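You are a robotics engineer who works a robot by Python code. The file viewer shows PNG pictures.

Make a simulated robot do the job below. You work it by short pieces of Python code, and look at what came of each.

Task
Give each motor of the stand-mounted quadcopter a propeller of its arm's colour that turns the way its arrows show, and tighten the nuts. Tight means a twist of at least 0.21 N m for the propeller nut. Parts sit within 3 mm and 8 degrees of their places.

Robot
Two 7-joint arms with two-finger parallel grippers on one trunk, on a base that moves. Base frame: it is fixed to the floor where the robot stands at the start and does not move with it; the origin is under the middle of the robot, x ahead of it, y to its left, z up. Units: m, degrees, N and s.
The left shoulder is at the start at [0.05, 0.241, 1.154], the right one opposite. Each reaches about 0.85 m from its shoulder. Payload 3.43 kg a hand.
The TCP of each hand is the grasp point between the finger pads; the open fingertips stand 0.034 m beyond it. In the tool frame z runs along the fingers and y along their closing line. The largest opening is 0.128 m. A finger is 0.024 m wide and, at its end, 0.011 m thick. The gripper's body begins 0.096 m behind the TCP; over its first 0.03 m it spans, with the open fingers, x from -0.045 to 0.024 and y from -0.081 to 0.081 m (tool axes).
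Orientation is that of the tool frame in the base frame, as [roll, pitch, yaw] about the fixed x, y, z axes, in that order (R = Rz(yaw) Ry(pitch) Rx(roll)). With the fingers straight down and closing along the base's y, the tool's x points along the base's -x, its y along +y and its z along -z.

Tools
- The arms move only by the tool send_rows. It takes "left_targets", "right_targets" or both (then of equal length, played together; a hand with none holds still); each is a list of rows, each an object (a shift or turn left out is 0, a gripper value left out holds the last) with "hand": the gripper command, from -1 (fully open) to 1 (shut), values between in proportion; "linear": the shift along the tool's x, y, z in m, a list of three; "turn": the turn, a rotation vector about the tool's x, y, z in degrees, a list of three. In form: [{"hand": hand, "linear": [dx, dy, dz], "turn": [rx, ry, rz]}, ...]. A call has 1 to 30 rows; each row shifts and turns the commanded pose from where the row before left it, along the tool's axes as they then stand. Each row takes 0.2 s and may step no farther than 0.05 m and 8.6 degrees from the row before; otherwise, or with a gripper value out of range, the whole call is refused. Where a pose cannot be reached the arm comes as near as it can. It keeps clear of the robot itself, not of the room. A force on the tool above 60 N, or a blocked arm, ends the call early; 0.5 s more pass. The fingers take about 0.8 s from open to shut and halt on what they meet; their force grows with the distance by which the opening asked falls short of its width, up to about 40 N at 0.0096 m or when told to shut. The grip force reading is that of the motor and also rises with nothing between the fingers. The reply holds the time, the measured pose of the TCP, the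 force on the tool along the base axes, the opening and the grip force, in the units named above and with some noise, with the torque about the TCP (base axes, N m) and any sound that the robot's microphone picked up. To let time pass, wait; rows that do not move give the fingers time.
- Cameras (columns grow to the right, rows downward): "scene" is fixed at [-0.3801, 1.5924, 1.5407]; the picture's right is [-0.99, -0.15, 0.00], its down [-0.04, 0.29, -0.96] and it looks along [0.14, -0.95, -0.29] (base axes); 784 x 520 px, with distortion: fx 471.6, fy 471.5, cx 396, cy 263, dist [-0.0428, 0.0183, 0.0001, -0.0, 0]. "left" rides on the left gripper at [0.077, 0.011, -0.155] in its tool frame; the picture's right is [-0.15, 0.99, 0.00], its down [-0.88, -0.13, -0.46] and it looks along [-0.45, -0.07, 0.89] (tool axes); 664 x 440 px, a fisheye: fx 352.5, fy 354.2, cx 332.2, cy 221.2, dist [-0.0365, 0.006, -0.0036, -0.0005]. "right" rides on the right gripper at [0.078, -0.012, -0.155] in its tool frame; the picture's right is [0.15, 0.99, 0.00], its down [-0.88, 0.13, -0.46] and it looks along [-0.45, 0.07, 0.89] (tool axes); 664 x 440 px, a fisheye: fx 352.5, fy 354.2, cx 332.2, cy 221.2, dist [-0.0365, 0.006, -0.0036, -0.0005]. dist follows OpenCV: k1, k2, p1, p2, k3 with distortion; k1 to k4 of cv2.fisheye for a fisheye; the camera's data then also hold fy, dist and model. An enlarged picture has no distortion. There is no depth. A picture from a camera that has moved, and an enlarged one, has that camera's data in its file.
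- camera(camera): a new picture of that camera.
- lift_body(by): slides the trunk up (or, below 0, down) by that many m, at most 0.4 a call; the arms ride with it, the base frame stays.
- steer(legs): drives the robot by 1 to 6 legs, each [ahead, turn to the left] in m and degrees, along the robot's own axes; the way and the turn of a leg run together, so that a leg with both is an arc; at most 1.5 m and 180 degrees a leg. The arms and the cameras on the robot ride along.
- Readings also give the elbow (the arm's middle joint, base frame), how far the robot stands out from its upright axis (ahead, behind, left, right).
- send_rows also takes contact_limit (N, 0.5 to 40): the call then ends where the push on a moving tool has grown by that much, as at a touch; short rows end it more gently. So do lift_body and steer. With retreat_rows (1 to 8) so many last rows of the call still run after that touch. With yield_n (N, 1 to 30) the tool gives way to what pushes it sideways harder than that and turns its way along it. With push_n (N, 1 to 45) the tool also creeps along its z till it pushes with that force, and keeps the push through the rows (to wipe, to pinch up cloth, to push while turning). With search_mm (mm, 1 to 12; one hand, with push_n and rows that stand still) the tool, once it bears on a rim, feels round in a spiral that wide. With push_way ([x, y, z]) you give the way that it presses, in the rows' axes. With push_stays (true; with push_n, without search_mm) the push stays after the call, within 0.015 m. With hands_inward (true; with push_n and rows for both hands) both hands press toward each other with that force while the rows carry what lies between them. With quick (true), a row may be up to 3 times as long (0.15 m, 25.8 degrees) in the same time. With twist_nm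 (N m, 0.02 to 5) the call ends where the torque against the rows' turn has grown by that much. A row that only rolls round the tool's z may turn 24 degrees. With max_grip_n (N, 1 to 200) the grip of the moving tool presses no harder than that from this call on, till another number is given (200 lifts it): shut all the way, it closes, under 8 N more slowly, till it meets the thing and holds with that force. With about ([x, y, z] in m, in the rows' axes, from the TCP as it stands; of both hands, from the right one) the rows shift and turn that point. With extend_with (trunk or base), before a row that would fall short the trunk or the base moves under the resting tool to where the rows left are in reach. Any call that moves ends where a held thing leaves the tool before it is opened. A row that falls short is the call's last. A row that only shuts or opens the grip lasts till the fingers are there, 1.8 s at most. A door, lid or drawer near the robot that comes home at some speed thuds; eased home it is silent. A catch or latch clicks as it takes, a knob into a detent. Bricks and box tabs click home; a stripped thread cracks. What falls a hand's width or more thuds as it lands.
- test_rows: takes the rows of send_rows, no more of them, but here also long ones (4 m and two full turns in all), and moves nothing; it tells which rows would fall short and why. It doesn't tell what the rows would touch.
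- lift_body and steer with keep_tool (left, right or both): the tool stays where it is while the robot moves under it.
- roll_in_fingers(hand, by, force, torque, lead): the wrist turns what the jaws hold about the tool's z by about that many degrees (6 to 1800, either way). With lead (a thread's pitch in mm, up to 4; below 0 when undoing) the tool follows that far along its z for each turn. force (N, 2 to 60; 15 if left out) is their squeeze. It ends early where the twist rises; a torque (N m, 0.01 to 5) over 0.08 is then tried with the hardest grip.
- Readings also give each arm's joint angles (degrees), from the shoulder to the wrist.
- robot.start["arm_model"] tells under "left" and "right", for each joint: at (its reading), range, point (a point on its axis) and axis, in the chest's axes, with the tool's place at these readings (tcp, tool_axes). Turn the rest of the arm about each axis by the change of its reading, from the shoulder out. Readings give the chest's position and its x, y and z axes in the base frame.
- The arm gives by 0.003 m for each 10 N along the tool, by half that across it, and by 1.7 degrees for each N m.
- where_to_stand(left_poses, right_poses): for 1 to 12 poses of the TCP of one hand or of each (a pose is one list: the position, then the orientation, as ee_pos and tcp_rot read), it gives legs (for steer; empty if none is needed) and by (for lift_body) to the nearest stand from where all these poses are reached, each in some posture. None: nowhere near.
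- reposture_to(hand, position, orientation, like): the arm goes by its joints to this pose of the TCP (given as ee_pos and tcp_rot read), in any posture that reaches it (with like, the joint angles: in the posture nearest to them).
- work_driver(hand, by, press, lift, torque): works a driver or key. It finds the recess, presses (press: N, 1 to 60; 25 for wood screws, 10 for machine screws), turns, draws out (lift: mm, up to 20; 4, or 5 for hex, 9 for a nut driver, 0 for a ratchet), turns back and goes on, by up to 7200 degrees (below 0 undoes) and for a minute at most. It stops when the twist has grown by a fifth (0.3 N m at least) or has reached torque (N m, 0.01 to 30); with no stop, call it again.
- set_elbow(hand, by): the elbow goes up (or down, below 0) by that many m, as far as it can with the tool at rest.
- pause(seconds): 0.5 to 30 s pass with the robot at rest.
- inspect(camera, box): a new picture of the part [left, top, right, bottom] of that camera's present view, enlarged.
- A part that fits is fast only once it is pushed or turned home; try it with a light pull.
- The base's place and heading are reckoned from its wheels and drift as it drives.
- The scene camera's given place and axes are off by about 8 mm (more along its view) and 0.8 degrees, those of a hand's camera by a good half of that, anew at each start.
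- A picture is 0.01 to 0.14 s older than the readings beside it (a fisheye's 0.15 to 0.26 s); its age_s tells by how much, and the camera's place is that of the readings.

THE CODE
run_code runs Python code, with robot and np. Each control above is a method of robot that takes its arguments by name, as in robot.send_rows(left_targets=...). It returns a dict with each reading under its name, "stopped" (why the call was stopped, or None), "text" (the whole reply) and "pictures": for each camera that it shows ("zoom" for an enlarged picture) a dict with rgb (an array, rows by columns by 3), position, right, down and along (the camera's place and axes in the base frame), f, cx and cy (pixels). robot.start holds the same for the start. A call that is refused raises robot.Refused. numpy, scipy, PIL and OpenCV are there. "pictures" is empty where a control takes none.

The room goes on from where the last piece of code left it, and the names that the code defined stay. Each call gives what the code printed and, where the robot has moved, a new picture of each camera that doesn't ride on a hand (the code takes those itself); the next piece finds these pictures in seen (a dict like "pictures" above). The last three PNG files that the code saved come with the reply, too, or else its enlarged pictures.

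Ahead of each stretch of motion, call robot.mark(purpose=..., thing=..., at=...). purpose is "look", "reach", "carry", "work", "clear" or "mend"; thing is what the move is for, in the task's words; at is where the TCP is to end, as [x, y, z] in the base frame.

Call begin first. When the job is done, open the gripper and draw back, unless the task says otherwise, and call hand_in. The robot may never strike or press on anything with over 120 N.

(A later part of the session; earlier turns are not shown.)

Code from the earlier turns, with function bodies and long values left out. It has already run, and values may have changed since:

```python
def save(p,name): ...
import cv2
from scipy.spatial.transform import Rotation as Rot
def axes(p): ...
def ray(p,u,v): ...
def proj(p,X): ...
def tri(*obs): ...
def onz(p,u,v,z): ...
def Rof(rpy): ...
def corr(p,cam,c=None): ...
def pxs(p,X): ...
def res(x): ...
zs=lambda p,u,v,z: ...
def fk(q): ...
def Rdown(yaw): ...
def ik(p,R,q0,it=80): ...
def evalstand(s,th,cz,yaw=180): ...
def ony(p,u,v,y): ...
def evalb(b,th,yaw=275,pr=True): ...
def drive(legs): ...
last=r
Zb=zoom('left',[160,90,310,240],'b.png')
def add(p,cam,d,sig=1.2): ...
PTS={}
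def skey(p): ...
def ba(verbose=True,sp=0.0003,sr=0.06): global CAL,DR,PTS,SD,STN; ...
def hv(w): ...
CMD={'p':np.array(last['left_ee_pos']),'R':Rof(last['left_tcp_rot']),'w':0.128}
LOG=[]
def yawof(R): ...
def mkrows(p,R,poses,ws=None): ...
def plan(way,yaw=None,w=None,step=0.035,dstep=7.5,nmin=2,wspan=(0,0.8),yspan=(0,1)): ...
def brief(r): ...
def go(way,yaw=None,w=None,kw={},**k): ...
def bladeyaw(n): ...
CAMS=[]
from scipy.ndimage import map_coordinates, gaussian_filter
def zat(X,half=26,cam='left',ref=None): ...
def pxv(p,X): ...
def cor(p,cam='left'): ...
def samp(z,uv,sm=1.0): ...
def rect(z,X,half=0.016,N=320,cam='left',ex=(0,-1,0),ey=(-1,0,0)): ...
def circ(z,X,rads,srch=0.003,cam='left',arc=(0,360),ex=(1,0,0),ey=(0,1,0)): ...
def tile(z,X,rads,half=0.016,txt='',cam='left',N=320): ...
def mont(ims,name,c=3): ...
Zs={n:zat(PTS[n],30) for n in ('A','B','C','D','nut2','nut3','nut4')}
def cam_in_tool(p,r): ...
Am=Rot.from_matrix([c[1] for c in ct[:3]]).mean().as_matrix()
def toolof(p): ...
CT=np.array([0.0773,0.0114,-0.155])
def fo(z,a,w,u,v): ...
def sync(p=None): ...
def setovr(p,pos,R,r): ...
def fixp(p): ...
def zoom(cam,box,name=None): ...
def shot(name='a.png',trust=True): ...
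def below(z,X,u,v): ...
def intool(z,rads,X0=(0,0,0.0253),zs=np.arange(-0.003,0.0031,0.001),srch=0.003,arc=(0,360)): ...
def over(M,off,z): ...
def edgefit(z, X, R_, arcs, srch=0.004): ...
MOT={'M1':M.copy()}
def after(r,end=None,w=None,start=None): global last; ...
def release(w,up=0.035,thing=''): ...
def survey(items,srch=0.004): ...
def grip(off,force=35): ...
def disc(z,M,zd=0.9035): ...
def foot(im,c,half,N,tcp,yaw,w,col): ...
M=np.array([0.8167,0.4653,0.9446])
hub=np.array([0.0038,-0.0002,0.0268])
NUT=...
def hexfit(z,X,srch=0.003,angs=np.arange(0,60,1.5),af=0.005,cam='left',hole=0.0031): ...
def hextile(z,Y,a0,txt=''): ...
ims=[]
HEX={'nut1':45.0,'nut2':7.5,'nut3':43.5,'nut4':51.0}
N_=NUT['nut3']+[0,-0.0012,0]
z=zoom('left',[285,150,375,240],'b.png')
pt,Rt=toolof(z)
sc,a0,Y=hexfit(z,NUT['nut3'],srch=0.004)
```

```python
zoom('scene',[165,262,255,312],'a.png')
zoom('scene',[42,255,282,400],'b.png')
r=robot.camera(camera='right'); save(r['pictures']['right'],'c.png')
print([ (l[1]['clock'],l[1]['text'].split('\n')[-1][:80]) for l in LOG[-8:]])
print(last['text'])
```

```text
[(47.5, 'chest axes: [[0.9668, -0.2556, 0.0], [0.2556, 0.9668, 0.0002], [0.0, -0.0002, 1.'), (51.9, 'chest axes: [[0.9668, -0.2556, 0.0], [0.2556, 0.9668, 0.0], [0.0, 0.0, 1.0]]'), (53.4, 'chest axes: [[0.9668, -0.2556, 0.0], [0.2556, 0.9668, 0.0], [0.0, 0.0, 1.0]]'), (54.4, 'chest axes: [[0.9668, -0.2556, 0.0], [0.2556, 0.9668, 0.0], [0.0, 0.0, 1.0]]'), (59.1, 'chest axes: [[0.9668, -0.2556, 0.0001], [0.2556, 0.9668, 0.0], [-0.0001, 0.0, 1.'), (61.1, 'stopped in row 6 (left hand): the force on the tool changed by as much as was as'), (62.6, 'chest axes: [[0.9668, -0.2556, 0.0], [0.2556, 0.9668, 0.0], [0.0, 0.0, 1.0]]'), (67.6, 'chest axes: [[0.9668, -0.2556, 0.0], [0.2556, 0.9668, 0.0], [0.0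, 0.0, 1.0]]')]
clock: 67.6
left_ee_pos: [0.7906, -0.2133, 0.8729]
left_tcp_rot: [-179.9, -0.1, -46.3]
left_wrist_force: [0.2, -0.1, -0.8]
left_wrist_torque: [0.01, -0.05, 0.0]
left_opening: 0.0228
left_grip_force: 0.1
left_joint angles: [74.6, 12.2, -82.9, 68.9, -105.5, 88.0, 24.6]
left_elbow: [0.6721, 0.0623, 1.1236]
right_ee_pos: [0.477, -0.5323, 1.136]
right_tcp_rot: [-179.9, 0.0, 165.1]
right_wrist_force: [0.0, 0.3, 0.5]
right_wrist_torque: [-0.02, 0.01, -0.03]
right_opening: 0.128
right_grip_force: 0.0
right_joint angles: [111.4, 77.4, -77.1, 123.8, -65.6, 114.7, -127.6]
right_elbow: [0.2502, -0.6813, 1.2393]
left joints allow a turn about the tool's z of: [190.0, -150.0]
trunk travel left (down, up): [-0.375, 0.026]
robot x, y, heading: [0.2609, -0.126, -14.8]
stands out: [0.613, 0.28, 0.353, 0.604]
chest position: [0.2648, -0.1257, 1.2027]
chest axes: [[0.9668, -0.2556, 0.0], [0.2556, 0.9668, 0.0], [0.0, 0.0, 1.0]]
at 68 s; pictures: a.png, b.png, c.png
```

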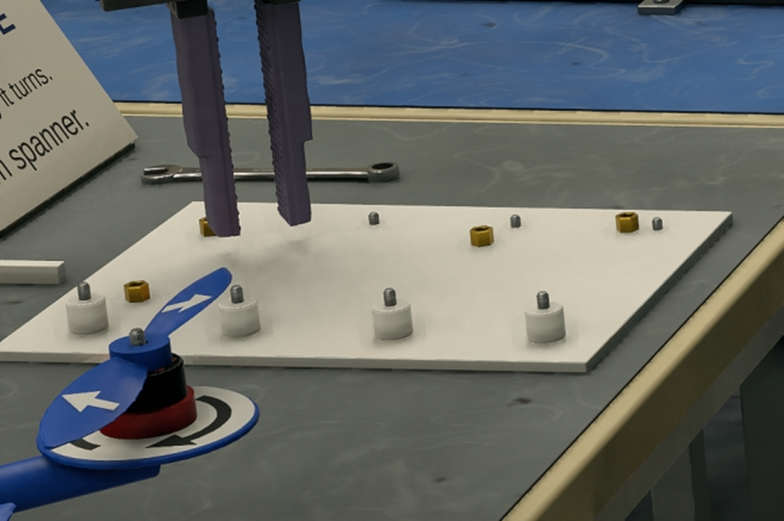

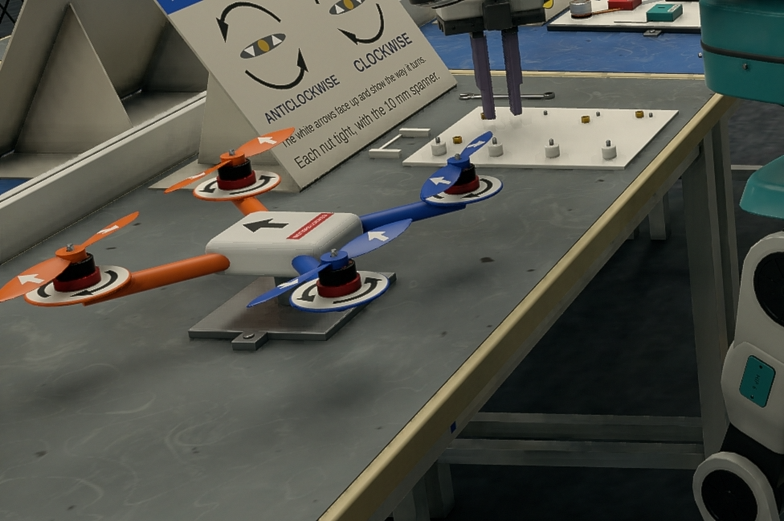

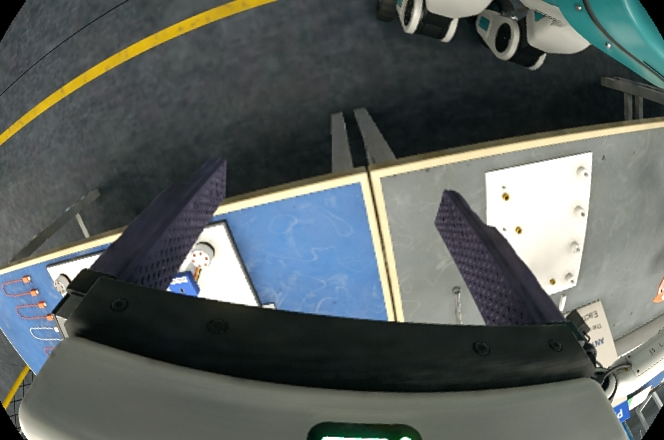

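```python
zs_=zoom('scene',[165,262,255,312])
print('nut3 now',onz(corr(zs_,'scene'),137,284,0.8325),'nut2',onz(corr(zs_,'scene'),482,229,0.8325),'nut1',onz(corr(zs_,'scene'),627,215,0.8325))
ims=[]
for n in ('nut4','nut2','nut1'):
    z=zat(NUT[n],28); sc,a0,Y=hexfit(z,NUT[n],srch=0.004); print(n,round(sc,2),a0,Y,(Y-NUT[n])*1000); ims.append(hextile(z,Y,a0,n))
    if n=='nut4': Y4,a4=Y,a0
mont(ims,'a.png',3)
```

```text
nut3 now [ 0.81   -0.1211  0.8325] nut2 [ 0.6843 -0.2271  0.8325] nut1 [ 0.6217 -0.261   0.8325]
nut4 0.42 49.5 [ 0.829  -0.231   0.8332] [0.05 1.35 0.  ]
nut2 0.36 7.5 [ 0.6857 -0.2404  0.8332] [0.55 1.65 0.  ]
nut1 0.34 46.5 [ 0.6228 -0.2732  0.8332] [1.25 1.65 0.  ]
at 68 s; pictures: a.png
```

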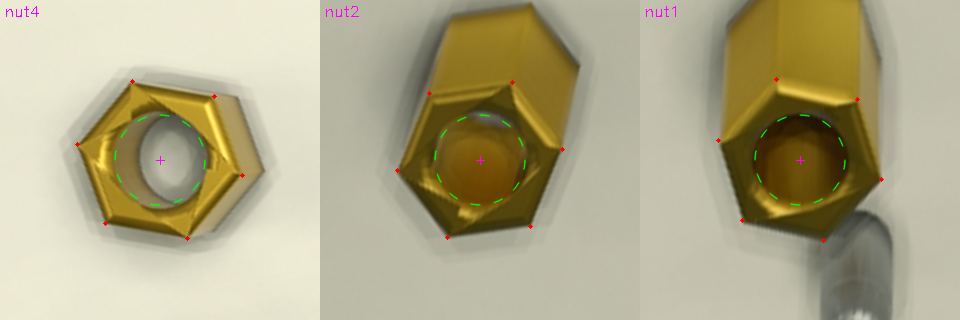

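```python
CUR={}
def zoom(cam,box,name=None):
    z=robot.inspect(camera=cam,box=[int(round(b)) for b in box])['pictures']['zoom']
    if name: save(z,name)
    if cam=='left' and CUR.get('last') is last:
        z['position']=CUR['pos'].copy(); z['right'],z['down'],z['along']=CUR['A']; z['fixed']=True
    return z
def shot(name='a.png'):
    p=robot.camera(camera='left')['pictures']['left']
    if name: save(p,name)
    print('cam-cmd',np.round((toolof(p)[0]-CMD['p'])*1000,1),'read-cmd',np.round((last['left_ee_pos']-CMD['p'])*1000,1))
    Rm=Rot.from_matrix([toolof(p)[1],Rof(last['left_tcp_rot']),CMD['R']]).mean().as_matrix()
    CUR.update(last=last,pos=CMD['p']+Rm@CT,A=Am@Rm.T)
    p['position']=CUR['pos'].copy(); p['right'],p['down'],p['along']=CUR['A']; p['fixed']=True
    CAMS.append((p,dict(CMD),last)); return p
p=shot(None)
for n in ('nut4','nut2','nut1'):
    z=zat(NUT[n],28); sc,a0,Y=hexfit(z,NUT[n],srch=0.004); print(n,round(sc,2),a0,Y,(Y-NUT[n])*1000)
    if n=='nut4': Y4,a4=Y,a0
robot.mark(purpose='reach',thing='propeller nut',at=[float(Y4[0]),float(Y4[1]),0.862])
c=CMD['p'].copy()
r=go([np.r_[c[:2]*0.7+Y4[:2]*0.3,0.878],np.r_[Y4[:2],0.876],np.r_[Y4[:2],0.8625]],yaw=320.0,step=0.015,yspan=(0,0.7))
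p=shot(); z=zoom('left',[295,160,365,230],'b.png'); pt,Rt=toolof(z)
sc,a0,Y=hexfit(z,Y4,srch=0.003); print('nut in tool',Rt.T@(Y-pt),sc,a0)
zoom('scene',[165,268,225,308],'c.png');
```

```text
cam-cmd [-0.1  2.8  0.8] read-cmd [0.1 2.6 0.9]
nut4 0.41 49.5 [ 0.8292 -0.234   0.8332] [ 0.2 -1.7  0. ]
nut2 0.36 7.5 [ 0.6864 -0.2434  0.8332] [ 1.3  -1.25  0.  ]
nut1 0.34 46.5 [ 0.6238 -0.2758  0.8332] [ 2.25 -1.05  0.  ]
t 69.6 pos [0.8286, -0.2306, 0.8616] rot [-179.9, 0.1, -40.0] F [-0.2, 0.3, 0.1] T [0.05, 0.0, -0.01] open 0.0228 grip 0.1 stopped None
cam-cmd [-0.8  3.2 -1.2] read-cmd [-0.6  3.4 -0.9]
nut in tool [ 0.0023 -0.0008  0.0293] 0.34021547582546396 49.5
at 70 s; pictures: scene, a.png, b.png, c.png
```

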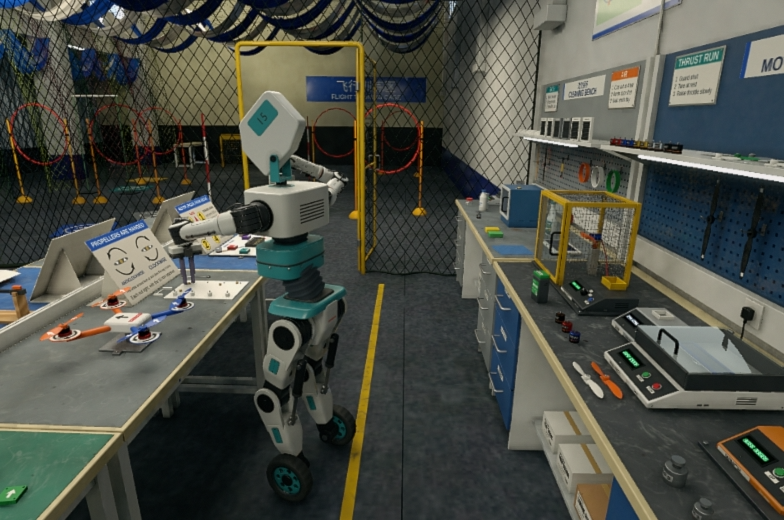

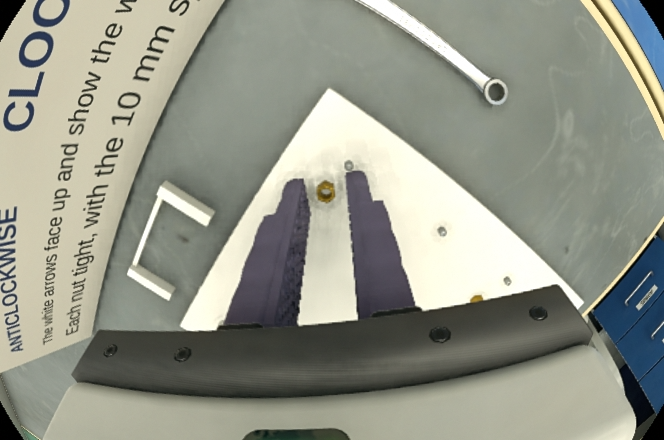

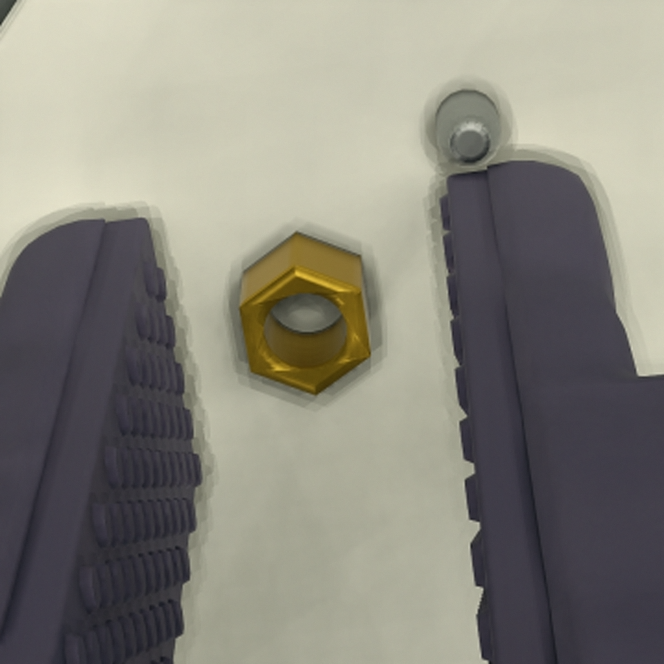

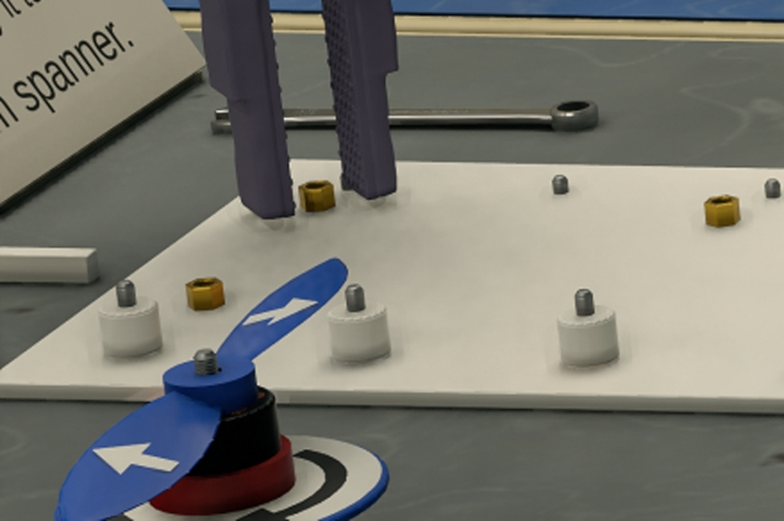

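```python
g=onz(cor(z),470,142,0.8300); gt=Rt.T@(g-pt); print('stud in tool',gt)
print('finger edge',Rt.T@(onz(cor(z),487,168,CMD['p'][2]-0.0345)-pt))
dx=float(np.clip(gt[0]-0.0025-0.0125,0,0.0023)); print(dx)
grip([dx,-0.0006,0],force=25)
p=shot(); z=zoom('left',[295,160,365,230],'b.png'); pt,Rt=toolof(z)
def nutintool(z,X0=(0.001,0,0.029),zs=(0,)):
    out=[]
    pt,Rt=toolof(z)
    for dz in zs:
        sc,a0,Y=hexfit(z,pt+Rt@(np.array(X0)+[0,0,dz]),srch=0.003); out.append((round(sc,3),round((a0-yawof(Rt)+90+30)%60-30,1),Rt.T@(Y-pt)))
    return out,Y,a0
o,Y,a0=nutintool(z); print(o); mont([hextile(z,Y,a0)],'c.png',1)
```

```text
stud in tool [0.0149 0.0142 0.0325]
finger edge [0.0119 0.0152 0.0345]
0.0
t 70.6 pos [0.8281, -0.2323, 0.8624] rot [-179.9, 0.1, -40.0] F [0.7, 0.3, -0.5] T [0.0, 0.0, 0.0] open 0.0094 grip 24.7 stopped None
cam-cmd [-0.7  2.4 -0.5] read-cmd [-1.1  1.7 -0.1]
[(np.float64(0.258), np.float64(-0.5), array([ 0.0007, -0.0001,  0.029 ]))]
at 71 s; pictures: scene, a.png, b.png, c.png
```

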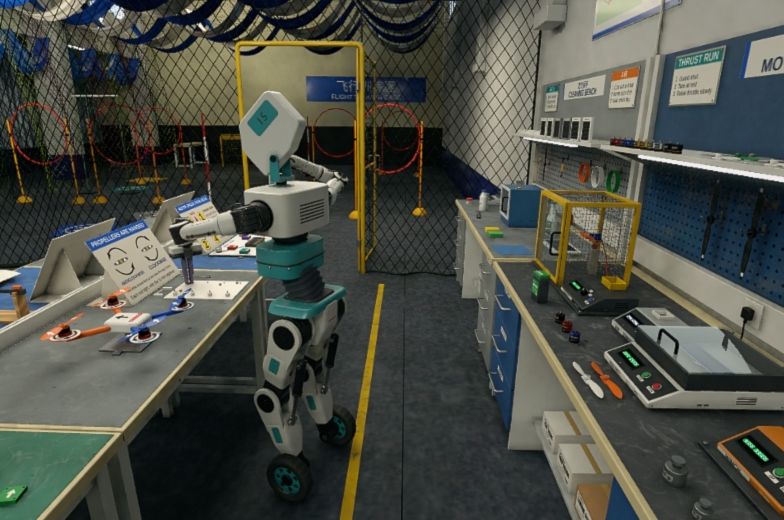

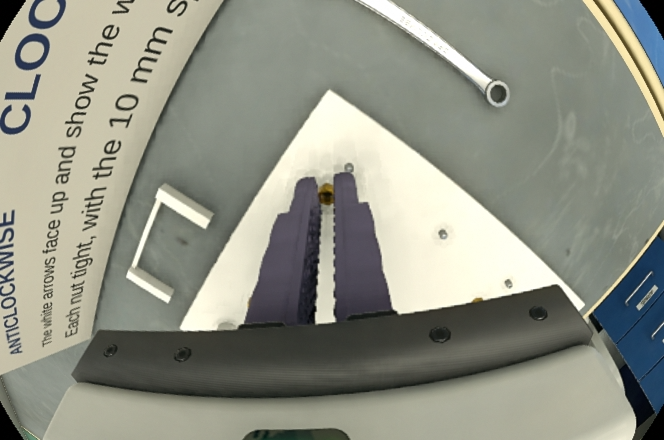

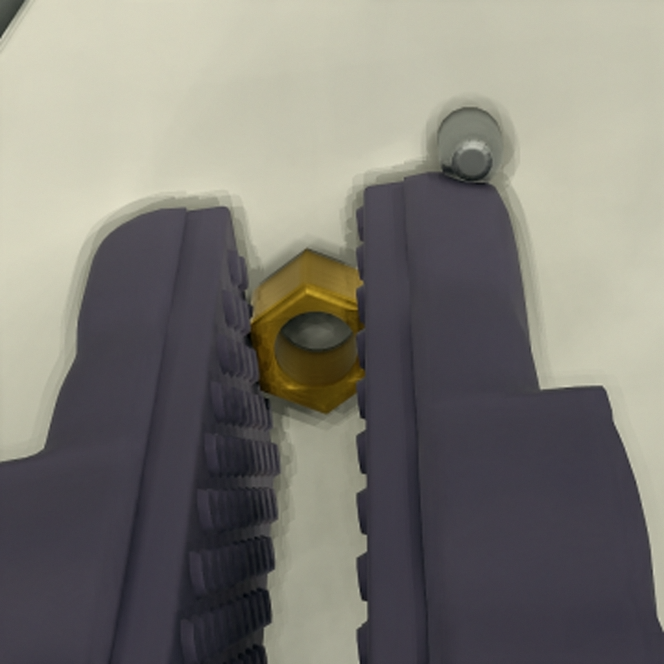

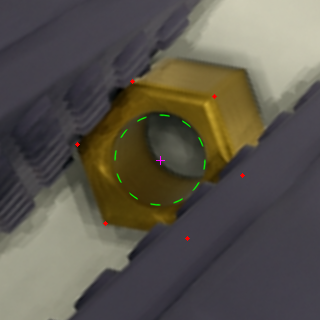

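```python
def settle():
    global last
    r=robot.pause(seconds=0.5); last=r; return r
nut=np.array([0.0007,-0.0001,0.029]); M=MOT['M3'].copy()
def overy(M,off,z,yaw):
    d=Rdown(yaw)@np.array([off[0],off[1],0]); return np.array([M[0]-d[0],M[1]-d[1],z])
YW=478
robot.mark(purpose='carry',thing='propeller nut',at=[float(M[0]),float(M[1]),0.982])
way=[CMD['p']+[-0.001,0.001,0.03],[0.815,-0.15,0.96],[0.825,0.10,1.02],overy(M,nut,1.016,YW)+[0,-0.012,0],overy(M,nut,1.003,YW)]
rows,end=plan(way,yaw=YW,yspan=(0.06,0.96),dstep=8.4); t=robot.test_rows(left_targets=rows)['text']; print(len(rows),t)
if 'every row' in t:
    r=robot.send_rows(left_targets=rows); after(r,end); print(r['text']); settle()
    p=shot(); z=zoom('left',[255,90,405,240],'c.png'); zn=zoom('left',[293,150,363,220],'b.png')
    print(M,disc(z,M),nutintool(zn)[0], pxv(cor(zn),M))
```

```text
26 every row is in reach
t 76.2 pos [0.8452, 0.2179, 1.0028] rot [179.9, -0.4, 118.1] F [0.5, -0.2, 0.4] T [0.01, -0.01, 0.03] open 0.0094 grip 24.8 stopped None
clock: 76.2
left_ee_pos: [0.8452, 0.2179, 1.0028]
left_tcp_rot: [179.9, -0.4, 118.1]
left_wrist_force: [0.5, -0.2, 0.4]
left_wrist_torque: [0.01, -0.01, 0.03]
left_opening: 0.0094
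left_grip_force: 24.8
left_joint angles: [75.9, 67.8, -64.0, 81.5, -97.5, 102.2, 144.6]
left_elbow: [0.5739, 0.3314, 1.1808]
right_ee_pos: [0.477, -0.5322, 1.136]
right_tcp_rot: [-179.9, 0.0, 165.1]
right_wrist_force: [-0.4, -0.4, -0.4]
right_wrist_torque: [-0.03, -0.02, 0.03]
right_opening: 0.128
right_grip_force: 0.1
right_joint angles: [111.4, 77.4, -77.1, 123.8, -65.6, 114.7, -127.6]
right_elbow: [0.2502, -0.6813, 1.2393]
left joints allow a turn about the tool's z of: [310.0, -20.0]
trunk travel left (down, up): [-0.375, 0.026]
robot x, y, heading: [0.2609, -0.126, -14.8]
stands out: [0.538, 0.28, 0.583, 0.604]
chest position: [0.2649, -0.1257, 1.2027]
chest axes: [[0.9668, -0.2556, 0.0], [0.2556, 0.9668, -0.0001], [0.0, 0.0001, 1.0]]
cam-cmd [-0.5  3.  -1.1] read-cmd [-0.2  1.7  0. ]
[0.8448 0.2171 0.9446] (array([0.8442, 0.2145, 0.0401]), array([0.8442, 0.2145]), 116) [(np.float64(0.283), np.float64(-1.0), array([ 0.0006, -0.0001,  0.029 ]))] [336.7662 290.4612]
at 77 s; pictures: scene, a.png, c.png, b.png
```

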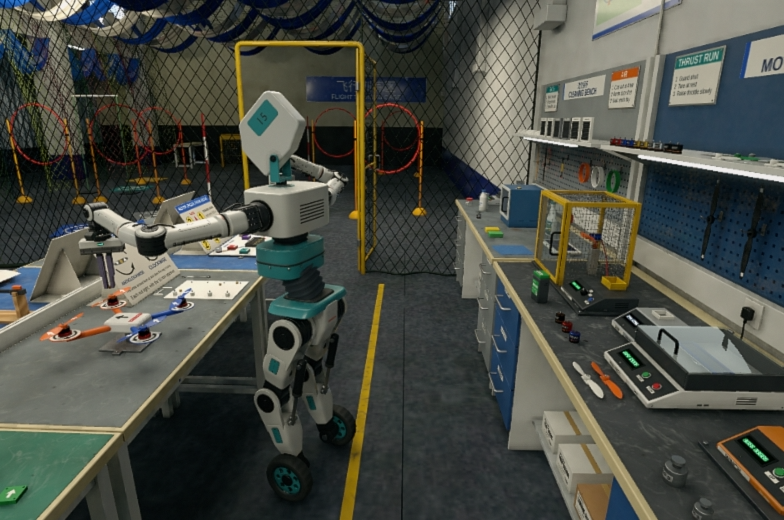

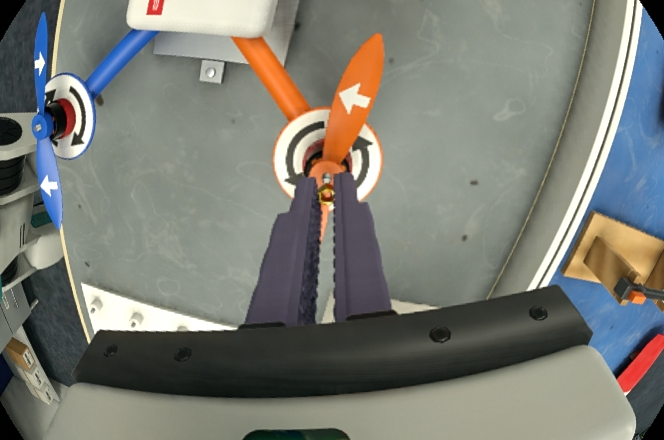

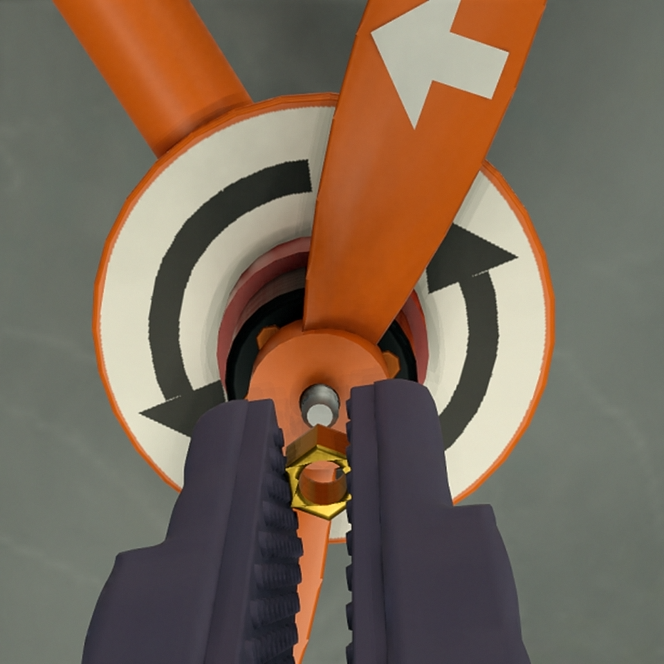

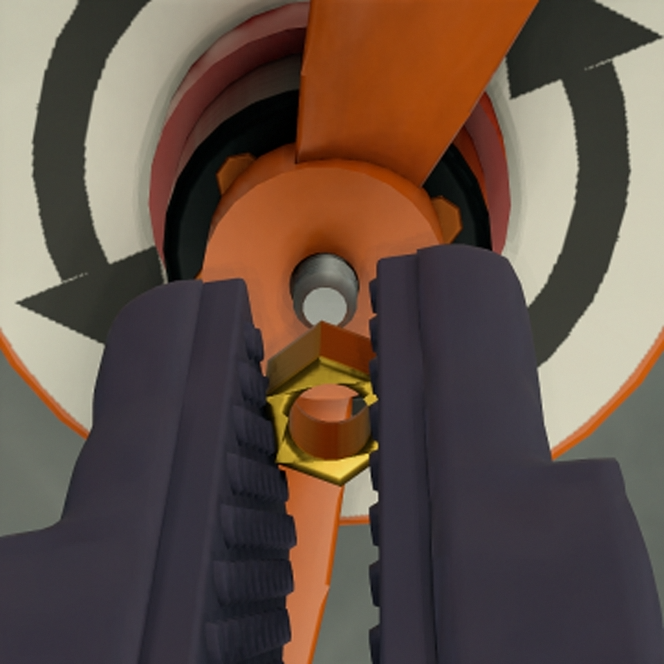

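```python
S=onz(cor(zn),324,309,0.9446); print('shaft',S)
M=np.r_[0.6*S[:2]+0.4*np.array([0.8442,0.2145]),0.9446]; nut=np.array([0.0006,-0.0001,0.029])
r=go([over(M,nut,0.992)],step=0.012)
r=go([over(M,nut,0.976)],step=0.004,kw=dict(contact_limit=3)); settle(); brief(last)
p=shot(); z=zoom('left',[255,90,405,240]); zn=zoom('left',[293,150,363,220],'b.png')
print(M,disc(z,M),nutintool(zn)[0])
zoom('scene',[90,280,135,310],'c.png');
```

```text
shaft [0.8443 0.215  0.9446]
t 77.4 pos [0.8457, 0.2156, 0.9921] rot [-179.8, 0.1, 117.9] F [0.0, -0.6, 0.9] T [0.0, 0.02, 0.01] open 0.0094 grip 25.4 stopped None
t 78.9 pos [0.8458, 0.2166, 0.9817] rot [-179.9, 0.2, 118.1] F [0.8, 0.7, 0.6] T [-0.02, -0.09, -0.03] open 0.0093 grip 24.5 stopped stopped in row 5 (left hand): the force on the tool changed by as much as was asked; the commanded pose now lies on the row's line, as far along as the tool got
t 79.4 pos [0.8458, 0.2166, 0.9817] rot [-179.9, 0.2, 118.1] F [1.7, 1.0, -0.4] T [-0.01, -0.03, -0.01] open 0.0092 grip 25.1 stopped None
cam-cmd [ 1.   3.5 -0.4] read-cmd [1.2 2.3 0. ]
[0.8443 0.2148 0.9446] (array([0.8437, 0.2146, 0.0401]), array([0.8437, 0.2148]), 106) [(np.float64(0.28), np.float64(-1.0), array([0.0011, 0.0004, 0.029 ]))]
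at 79 s; pictures: scene, a.png, b.png, c.png
```

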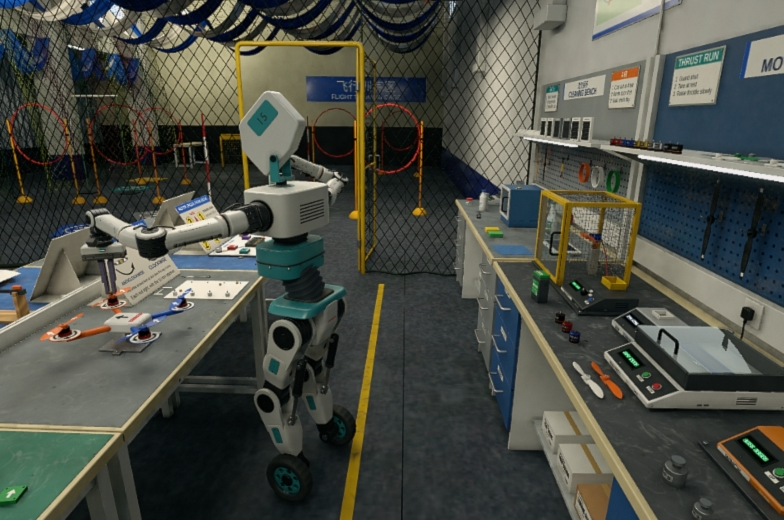

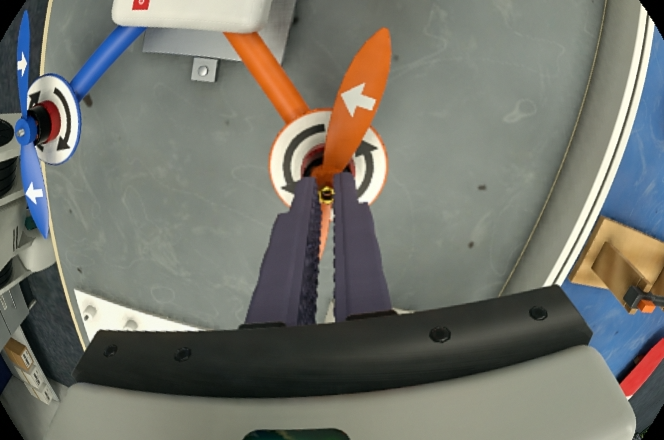

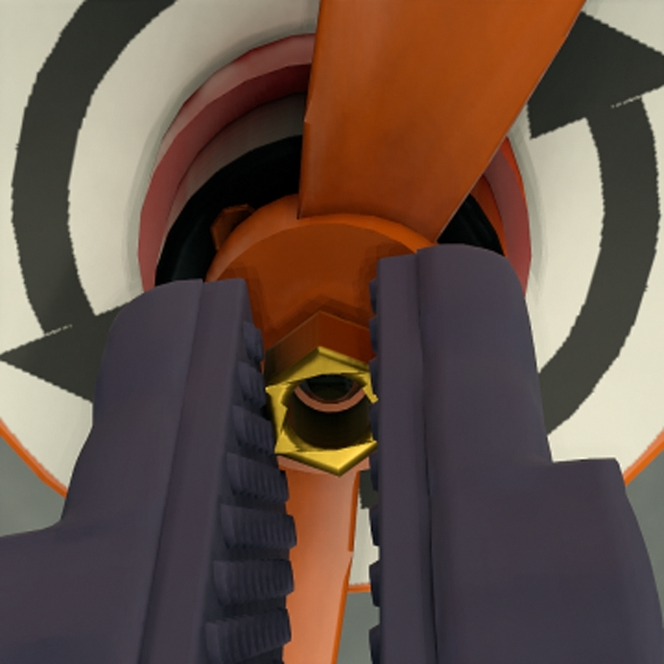

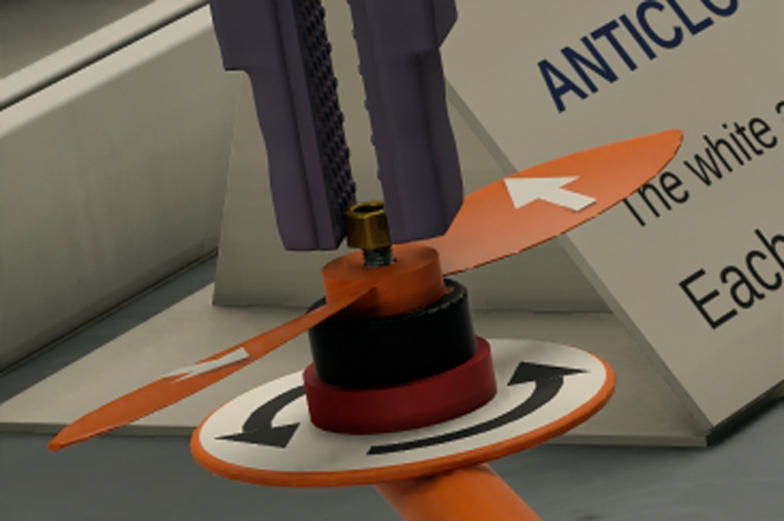

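```python
robot.mark(purpose='work',thing='propeller nut',at=[float(M[0]),float(M[1]),0.978])
ab=[0.0014,0.0003,0.033]
R_b=CMD['R'].copy(); p_b=CMD['p'].copy()
rows=[{'turn':[0,0,12.0]} for i in range(25)]
try:
    r=robot.send_rows(left_targets=rows,about=ab,push_n=4,twist_nm=0.15)
except robot.Refused as e:
    print('refused',e); r=None
if r:
    print(r['text']); last=r
```

```text
clock: 84.9
left_ee_pos: [0.8459, 0.2181, 0.9811]
left_tcp_rot: [180.0, 0.3, 178.2]
left_wrist_force: [2.6, 1.6, 3.5]
left_wrist_torque: [0.02, -0.07, 0.0]
left_opening: 0.0092
left_grip_force: 24.6
left_joint angles: [73.5, 68.4, -65.2, 82.2, -97.4, 98.2, -155.2]
left_elbow: [0.5714, 0.3328, 1.1732]
right_ee_pos: [0.4769, -0.5323, 1.136]
right_tcp_rot: [-179.9, 0.0, 165.1]
right_wrist_force: [1.1, -0.1, -0.4]
right_wrist_torque: [0.0, -0.02, -0.02]
right_opening: 0.128
right_grip_force: 0.0
right_joint angles: [111.4, 77.4, -77.1, 123.8, -65.6, 114.7, -127.6]
right_elbow: [0.2502, -0.6813, 1.2393]
left joints allow a turn about the tool's z of: [10.0, -330.0]
trunk travel left (down, up): [-0.375, 0.026]
robot x, y, heading: [0.2609, -0.126, -14.8]
stands out: [0.521, 0.28, 0.583, 0.604]
chest position: [0.2647, -0.1257, 1.2027]
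chest axes: [[0.9668, -0.2556, 0.0001], [0.2556, 0.9668, 0.0], [-0.0001, 0.0, 1.0]]
at 85 s; pictures: scene
```

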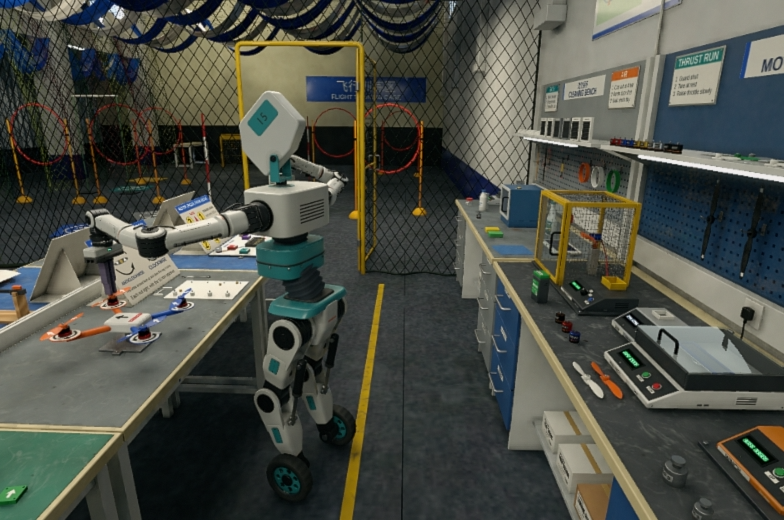

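```python
CMD['R']=Rdown(178.0); CMD['p']=p_b+R_b@ab-CMD['R']@ab; CMD['p'][2]=0.9811
settle(); brief(last)
p=shot(); z=zoom('left',[255,90,405,240]); zn=zoom('left',[293,150,363,220],'b.png')
print(CMD['p'],M,disc(z,M),nutintool(zn)[0])
zoom('scene',[90,280,135,310],'c.png');
```

```text
t 85.4 pos [0.8459, 0.2181, 0.981] rot [180.0, 0.3, 178.2] F [2.0, 2.0, 4.5] T [0.03, -0.09, -0.03] open 0.0092 grip 25.3 stopped None
cam-cmd [ 0.1  2.9 -1.5] read-cmd [ 0.3  2.7 -0.1]
[0.8456 0.2154 0.9811] [0.8443 0.2148 0.9446] (array([0.845 , 0.2148, 0.0402]), array([0.8447, 0.2149]), 93) [(np.float64(0.248), np.float64(4.9), array([ 0.0009, -0.0011,  0.029 ]))]
at 85 s; pictures: scene, a.png, b.png, c.png
```

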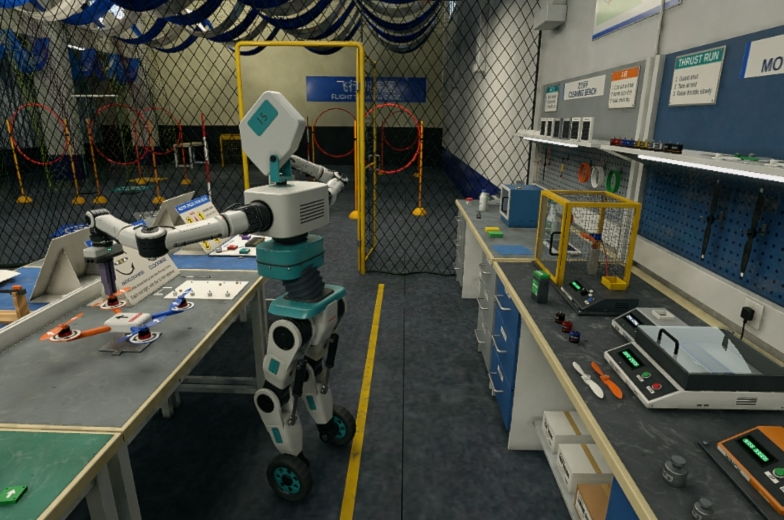

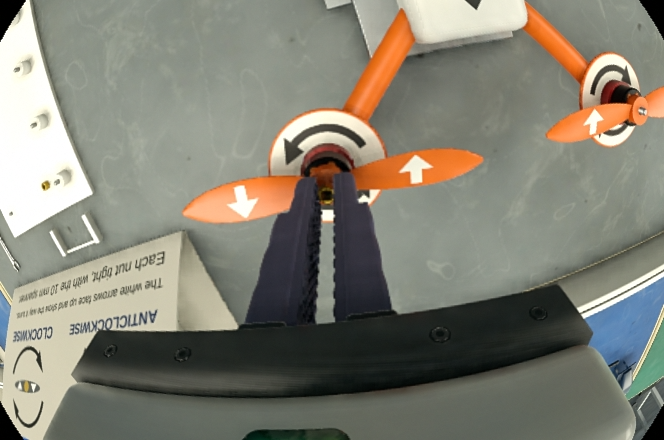

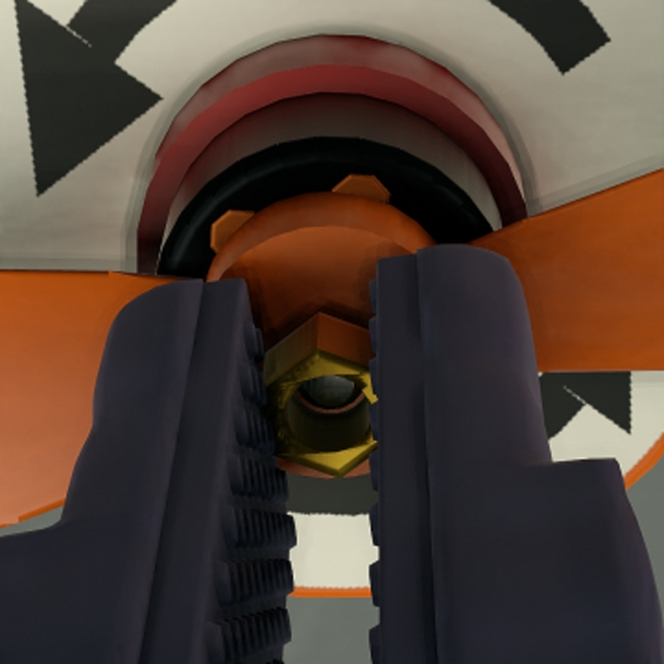

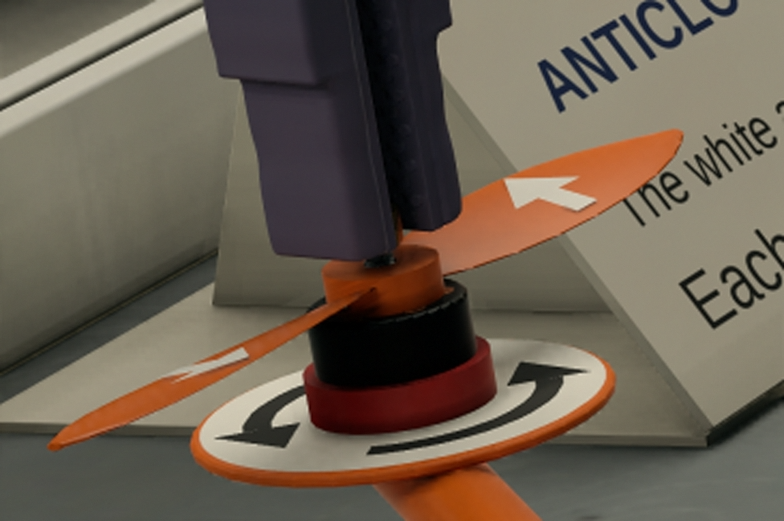

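```python
def windback(deg,shift,w=0.019):
    rows=[{'hand':hv(w)},{'linear':(CMD['R'].T@np.array(shift)).tolist()}]
    n=int(np.ceil(deg/23.)); rows+=[{'turn':[0,0,-deg/n]} for i in range(n)]
    r=robot.send_rows(left_targets=rows); after(r,(CMD['p']+shift,Rdown(yawof(CMD['R'])+deg)),w); return r
CMD['p'][2]-=0.0013
windback(240,np.array([-0.0016,0.0003,0.0012])); settle(); brief(last)
p=shot(); z=zoom('left',[255,90,405,240]); zn=zoom('left',[293,150,363,220],'b.png')
print(CMD['p'],disc(z,M),nutintool(zn)[0])
zoom('scene',[90,280,135,310],'c.png');
```

```text
t 89.6 pos [0.8448, 0.2172, 0.9788] rot [-179.9, 0.2, 58.2] F [-0.7, 0.1, -0.2] T [0.04, 0.01, 0.0] open 0.019 grip 0.0 stopped None
t 90.1 pos [0.8449, 0.2171, 0.9787] rot [180.0, 0.2, 58.0] F [0.2, 0.1, -0.3] T [0.01, 0.03, 0.03] open 0.019 grip 0.1 stopped None
cam-cmd [-0.1  1.8 -1.6] read-cmd [ 0.9  1.4 -2.3]
[0.844  0.2157 0.981 ] (array([0.8439, 0.2155, 0.0404]), array([0.8443, 0.2155]), 115) [(np.float64(0.366), np.float64(0.5), array([0.0005, 0.0002, 0.029 ]))]
at 90 s; pictures: scene, a.png, b.png, c.png
```

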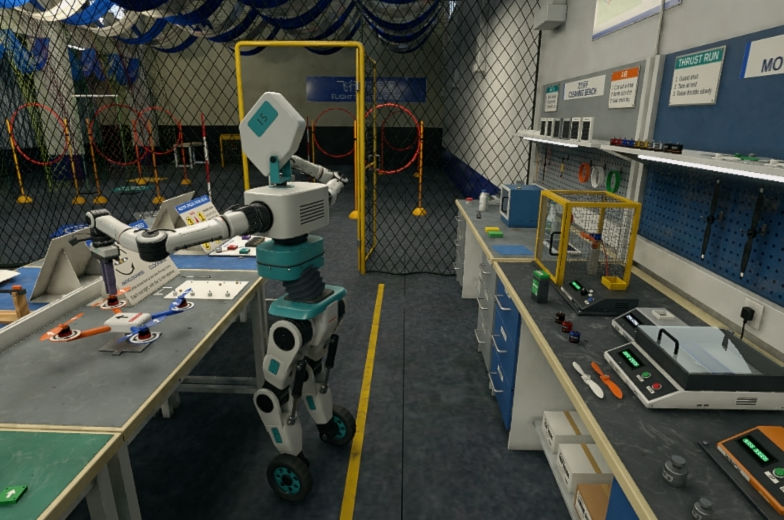

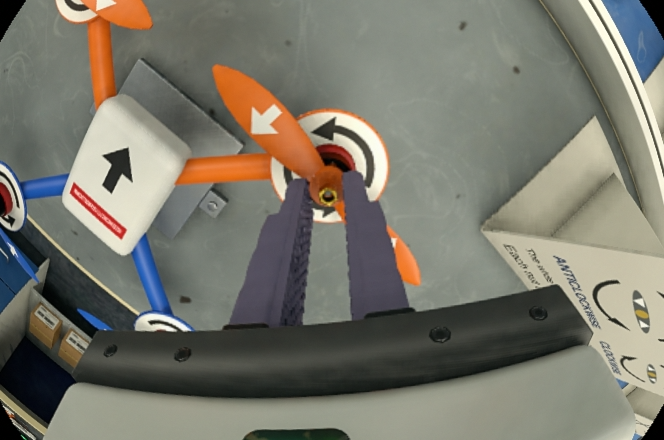

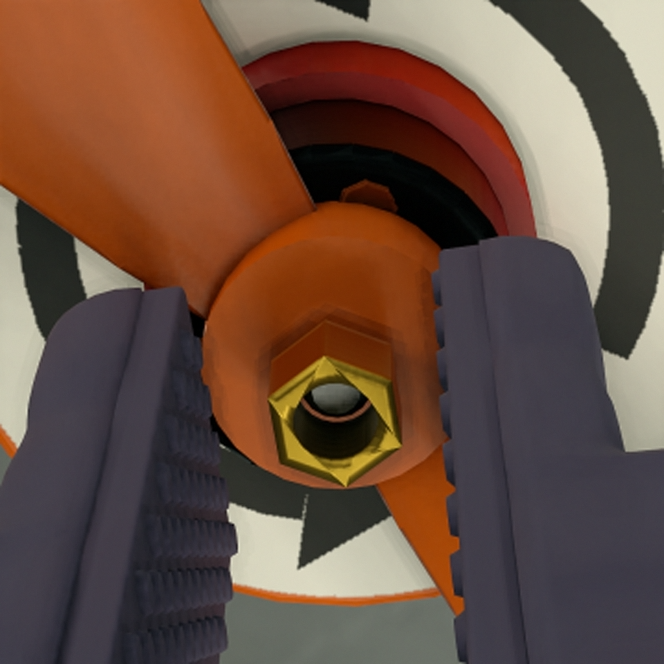

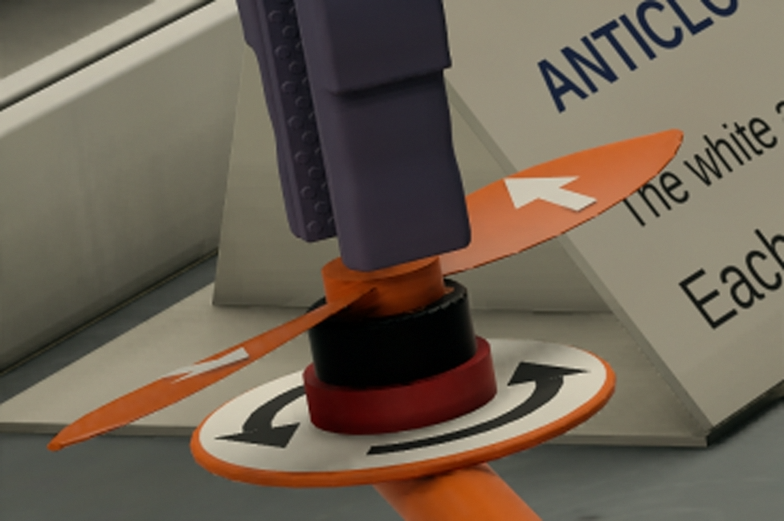

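```python
r=robot.send_rows(left_targets=[{'linear':[0.0008,0.0003,-0.0017]}]); brief(r)
r=robot.roll_in_fingers(hand='left',by=1500,force=15,torque=0.3,lead=1.0); print(r['text']); last=r
```

```text
t 90.9 pos [0.8454, 0.217, 0.9813] rot [-179.9, 0.2, 58.0] F [-0.4, -1.2, 0.0] T [0.0, -0.03, -0.01] open 0.019 grip 0.1 stopped None
clock: 158.4
left_ee_pos: [0.8443, 0.2179, 0.9765]
left_tcp_rot: [179.8, 0.2, -173.1]
left_wrist_force: [-0.5, 0.5, -0.6]
left_mean force: [0.16, -0.12, -0.2]
left_wrist_torque: [-0.01, -0.01, 0.01]
left_opening: 0.0166
left_grip_force: 0.0
left_joint angles: [65.4, 66.9, -53.9, 82.7, -101.4, 101.6, -146.6]
left_elbow: [0.5711, 0.3315, 1.1556]
right_ee_pos: [0.477, -0.5323, 1.136]
right_tcp_rot: [-179.9, 0.0, 165.1]
right_wrist_force: [0.3, 0.5, 0.6]
right_mean force: [0.15, -0.04, -0.05]
right_wrist_torque: [0.01, -0.03, 0.01]
right_opening: 0.128
right_grip_force: 0.2
right_joint angles: [111.8, 77.2, -76.9, 123.5, -65.2, 115.1, -127.5]
right_elbow: [0.2539, -0.6783, 1.2361]
trunk travel left (down, up): [-0.372, 0.029]
robot x, y, heading: [0.2609, -0.126, -14.8]
stands out: [0.519, 0.28, 0.583, 0.604]
chest position: [0.2655, -0.1252, 1.2009]
chest axes: [[0.9668, -0.2556, 0.0], [0.2556, 0.9668, 0.0], [0.0, 0.0, 1.0]]
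fingers rolled: 1310.0
strokes: 8
at 158 s; pictures: scene
```

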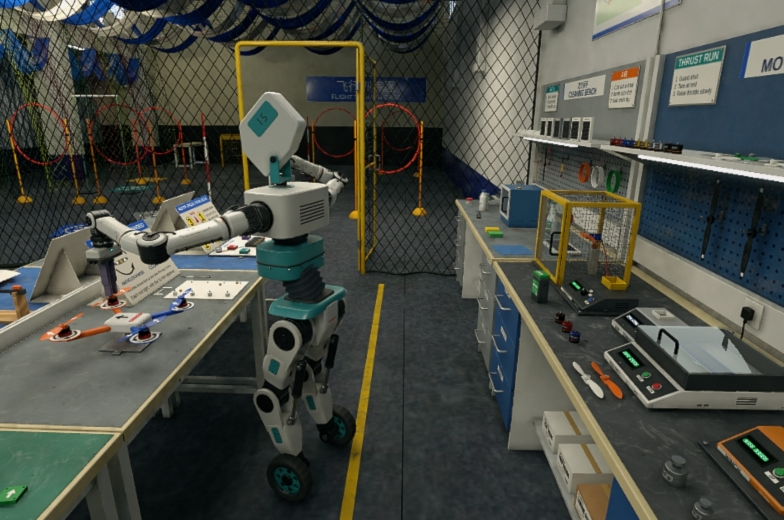

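```python
print({k:v for k,v in last.items() if k not in ('pictures','text') and not k.startswith('right')})
CMD['R']=Rdown(186.9); CMD['p']=np.array([0.8442,0.2160,0.9765]); CMD['w']=0.0166
p=shot(); z=zoom('left',[255,90,405,240]); zn=zoom('left',[293,150,363,220],'b.png')
print(CMD['p'],disc(z,M),nutintool(zn)[0])
zoom('scene',[90,280,135,310],'c.png');
```

```text
{'stopped': None, 'clock': 158.4, 'left_ee_pos': [0.8443, 0.2179, 0.9765], 'left_tcp_rot': [179.8, 0.2, -173.1], 'left_wrist_force': [-0.5, 0.5, -0.6], 'left_mean force': [0.16, -0.12, -0.2], 'left_wrist_torque': [-0.01, -0.01, 0.01], 'left_opening': 0.0166, 'left_grip_force': 0.0, 'left_joint angles': [65.4, 66.9, -53.9, 82.7, -101.4, 101.6, -146.6], 'left_elbow': [0.5711, 0.3315, 1.1556], 'trunk travel left (down, up)': [-0.372, 0.029], 'robot x, y, heading': [0.2609, -0.126, -14.8], 'stands out': [0.519, 0.28, 0.583, 0.604], 'chest position': [0.2655, -0.1252, 1.2009], 'chest axes': [[0.9668, -0.2556, 0.0], [0.2556, 0.9668, 0.0], [0.0, 0.0, 1.0]], 'fingers rolled': 1310.0, 'strokes': 8}
cam-cmd [ 0.4  3.5 -1.3] read-cmd [0.1 1.9 0. ]
[0.8442 0.216  0.9765] (array([0.8448, 0.2156, 0.0401]), array([0.8447, 0.2156]), 92) [(np.float64(0.287), np.float64(0.6), array([-0.0002, -0.0003,  0.029 ]))]
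at 158 s; pictures: a.png, b.png, c.png
```

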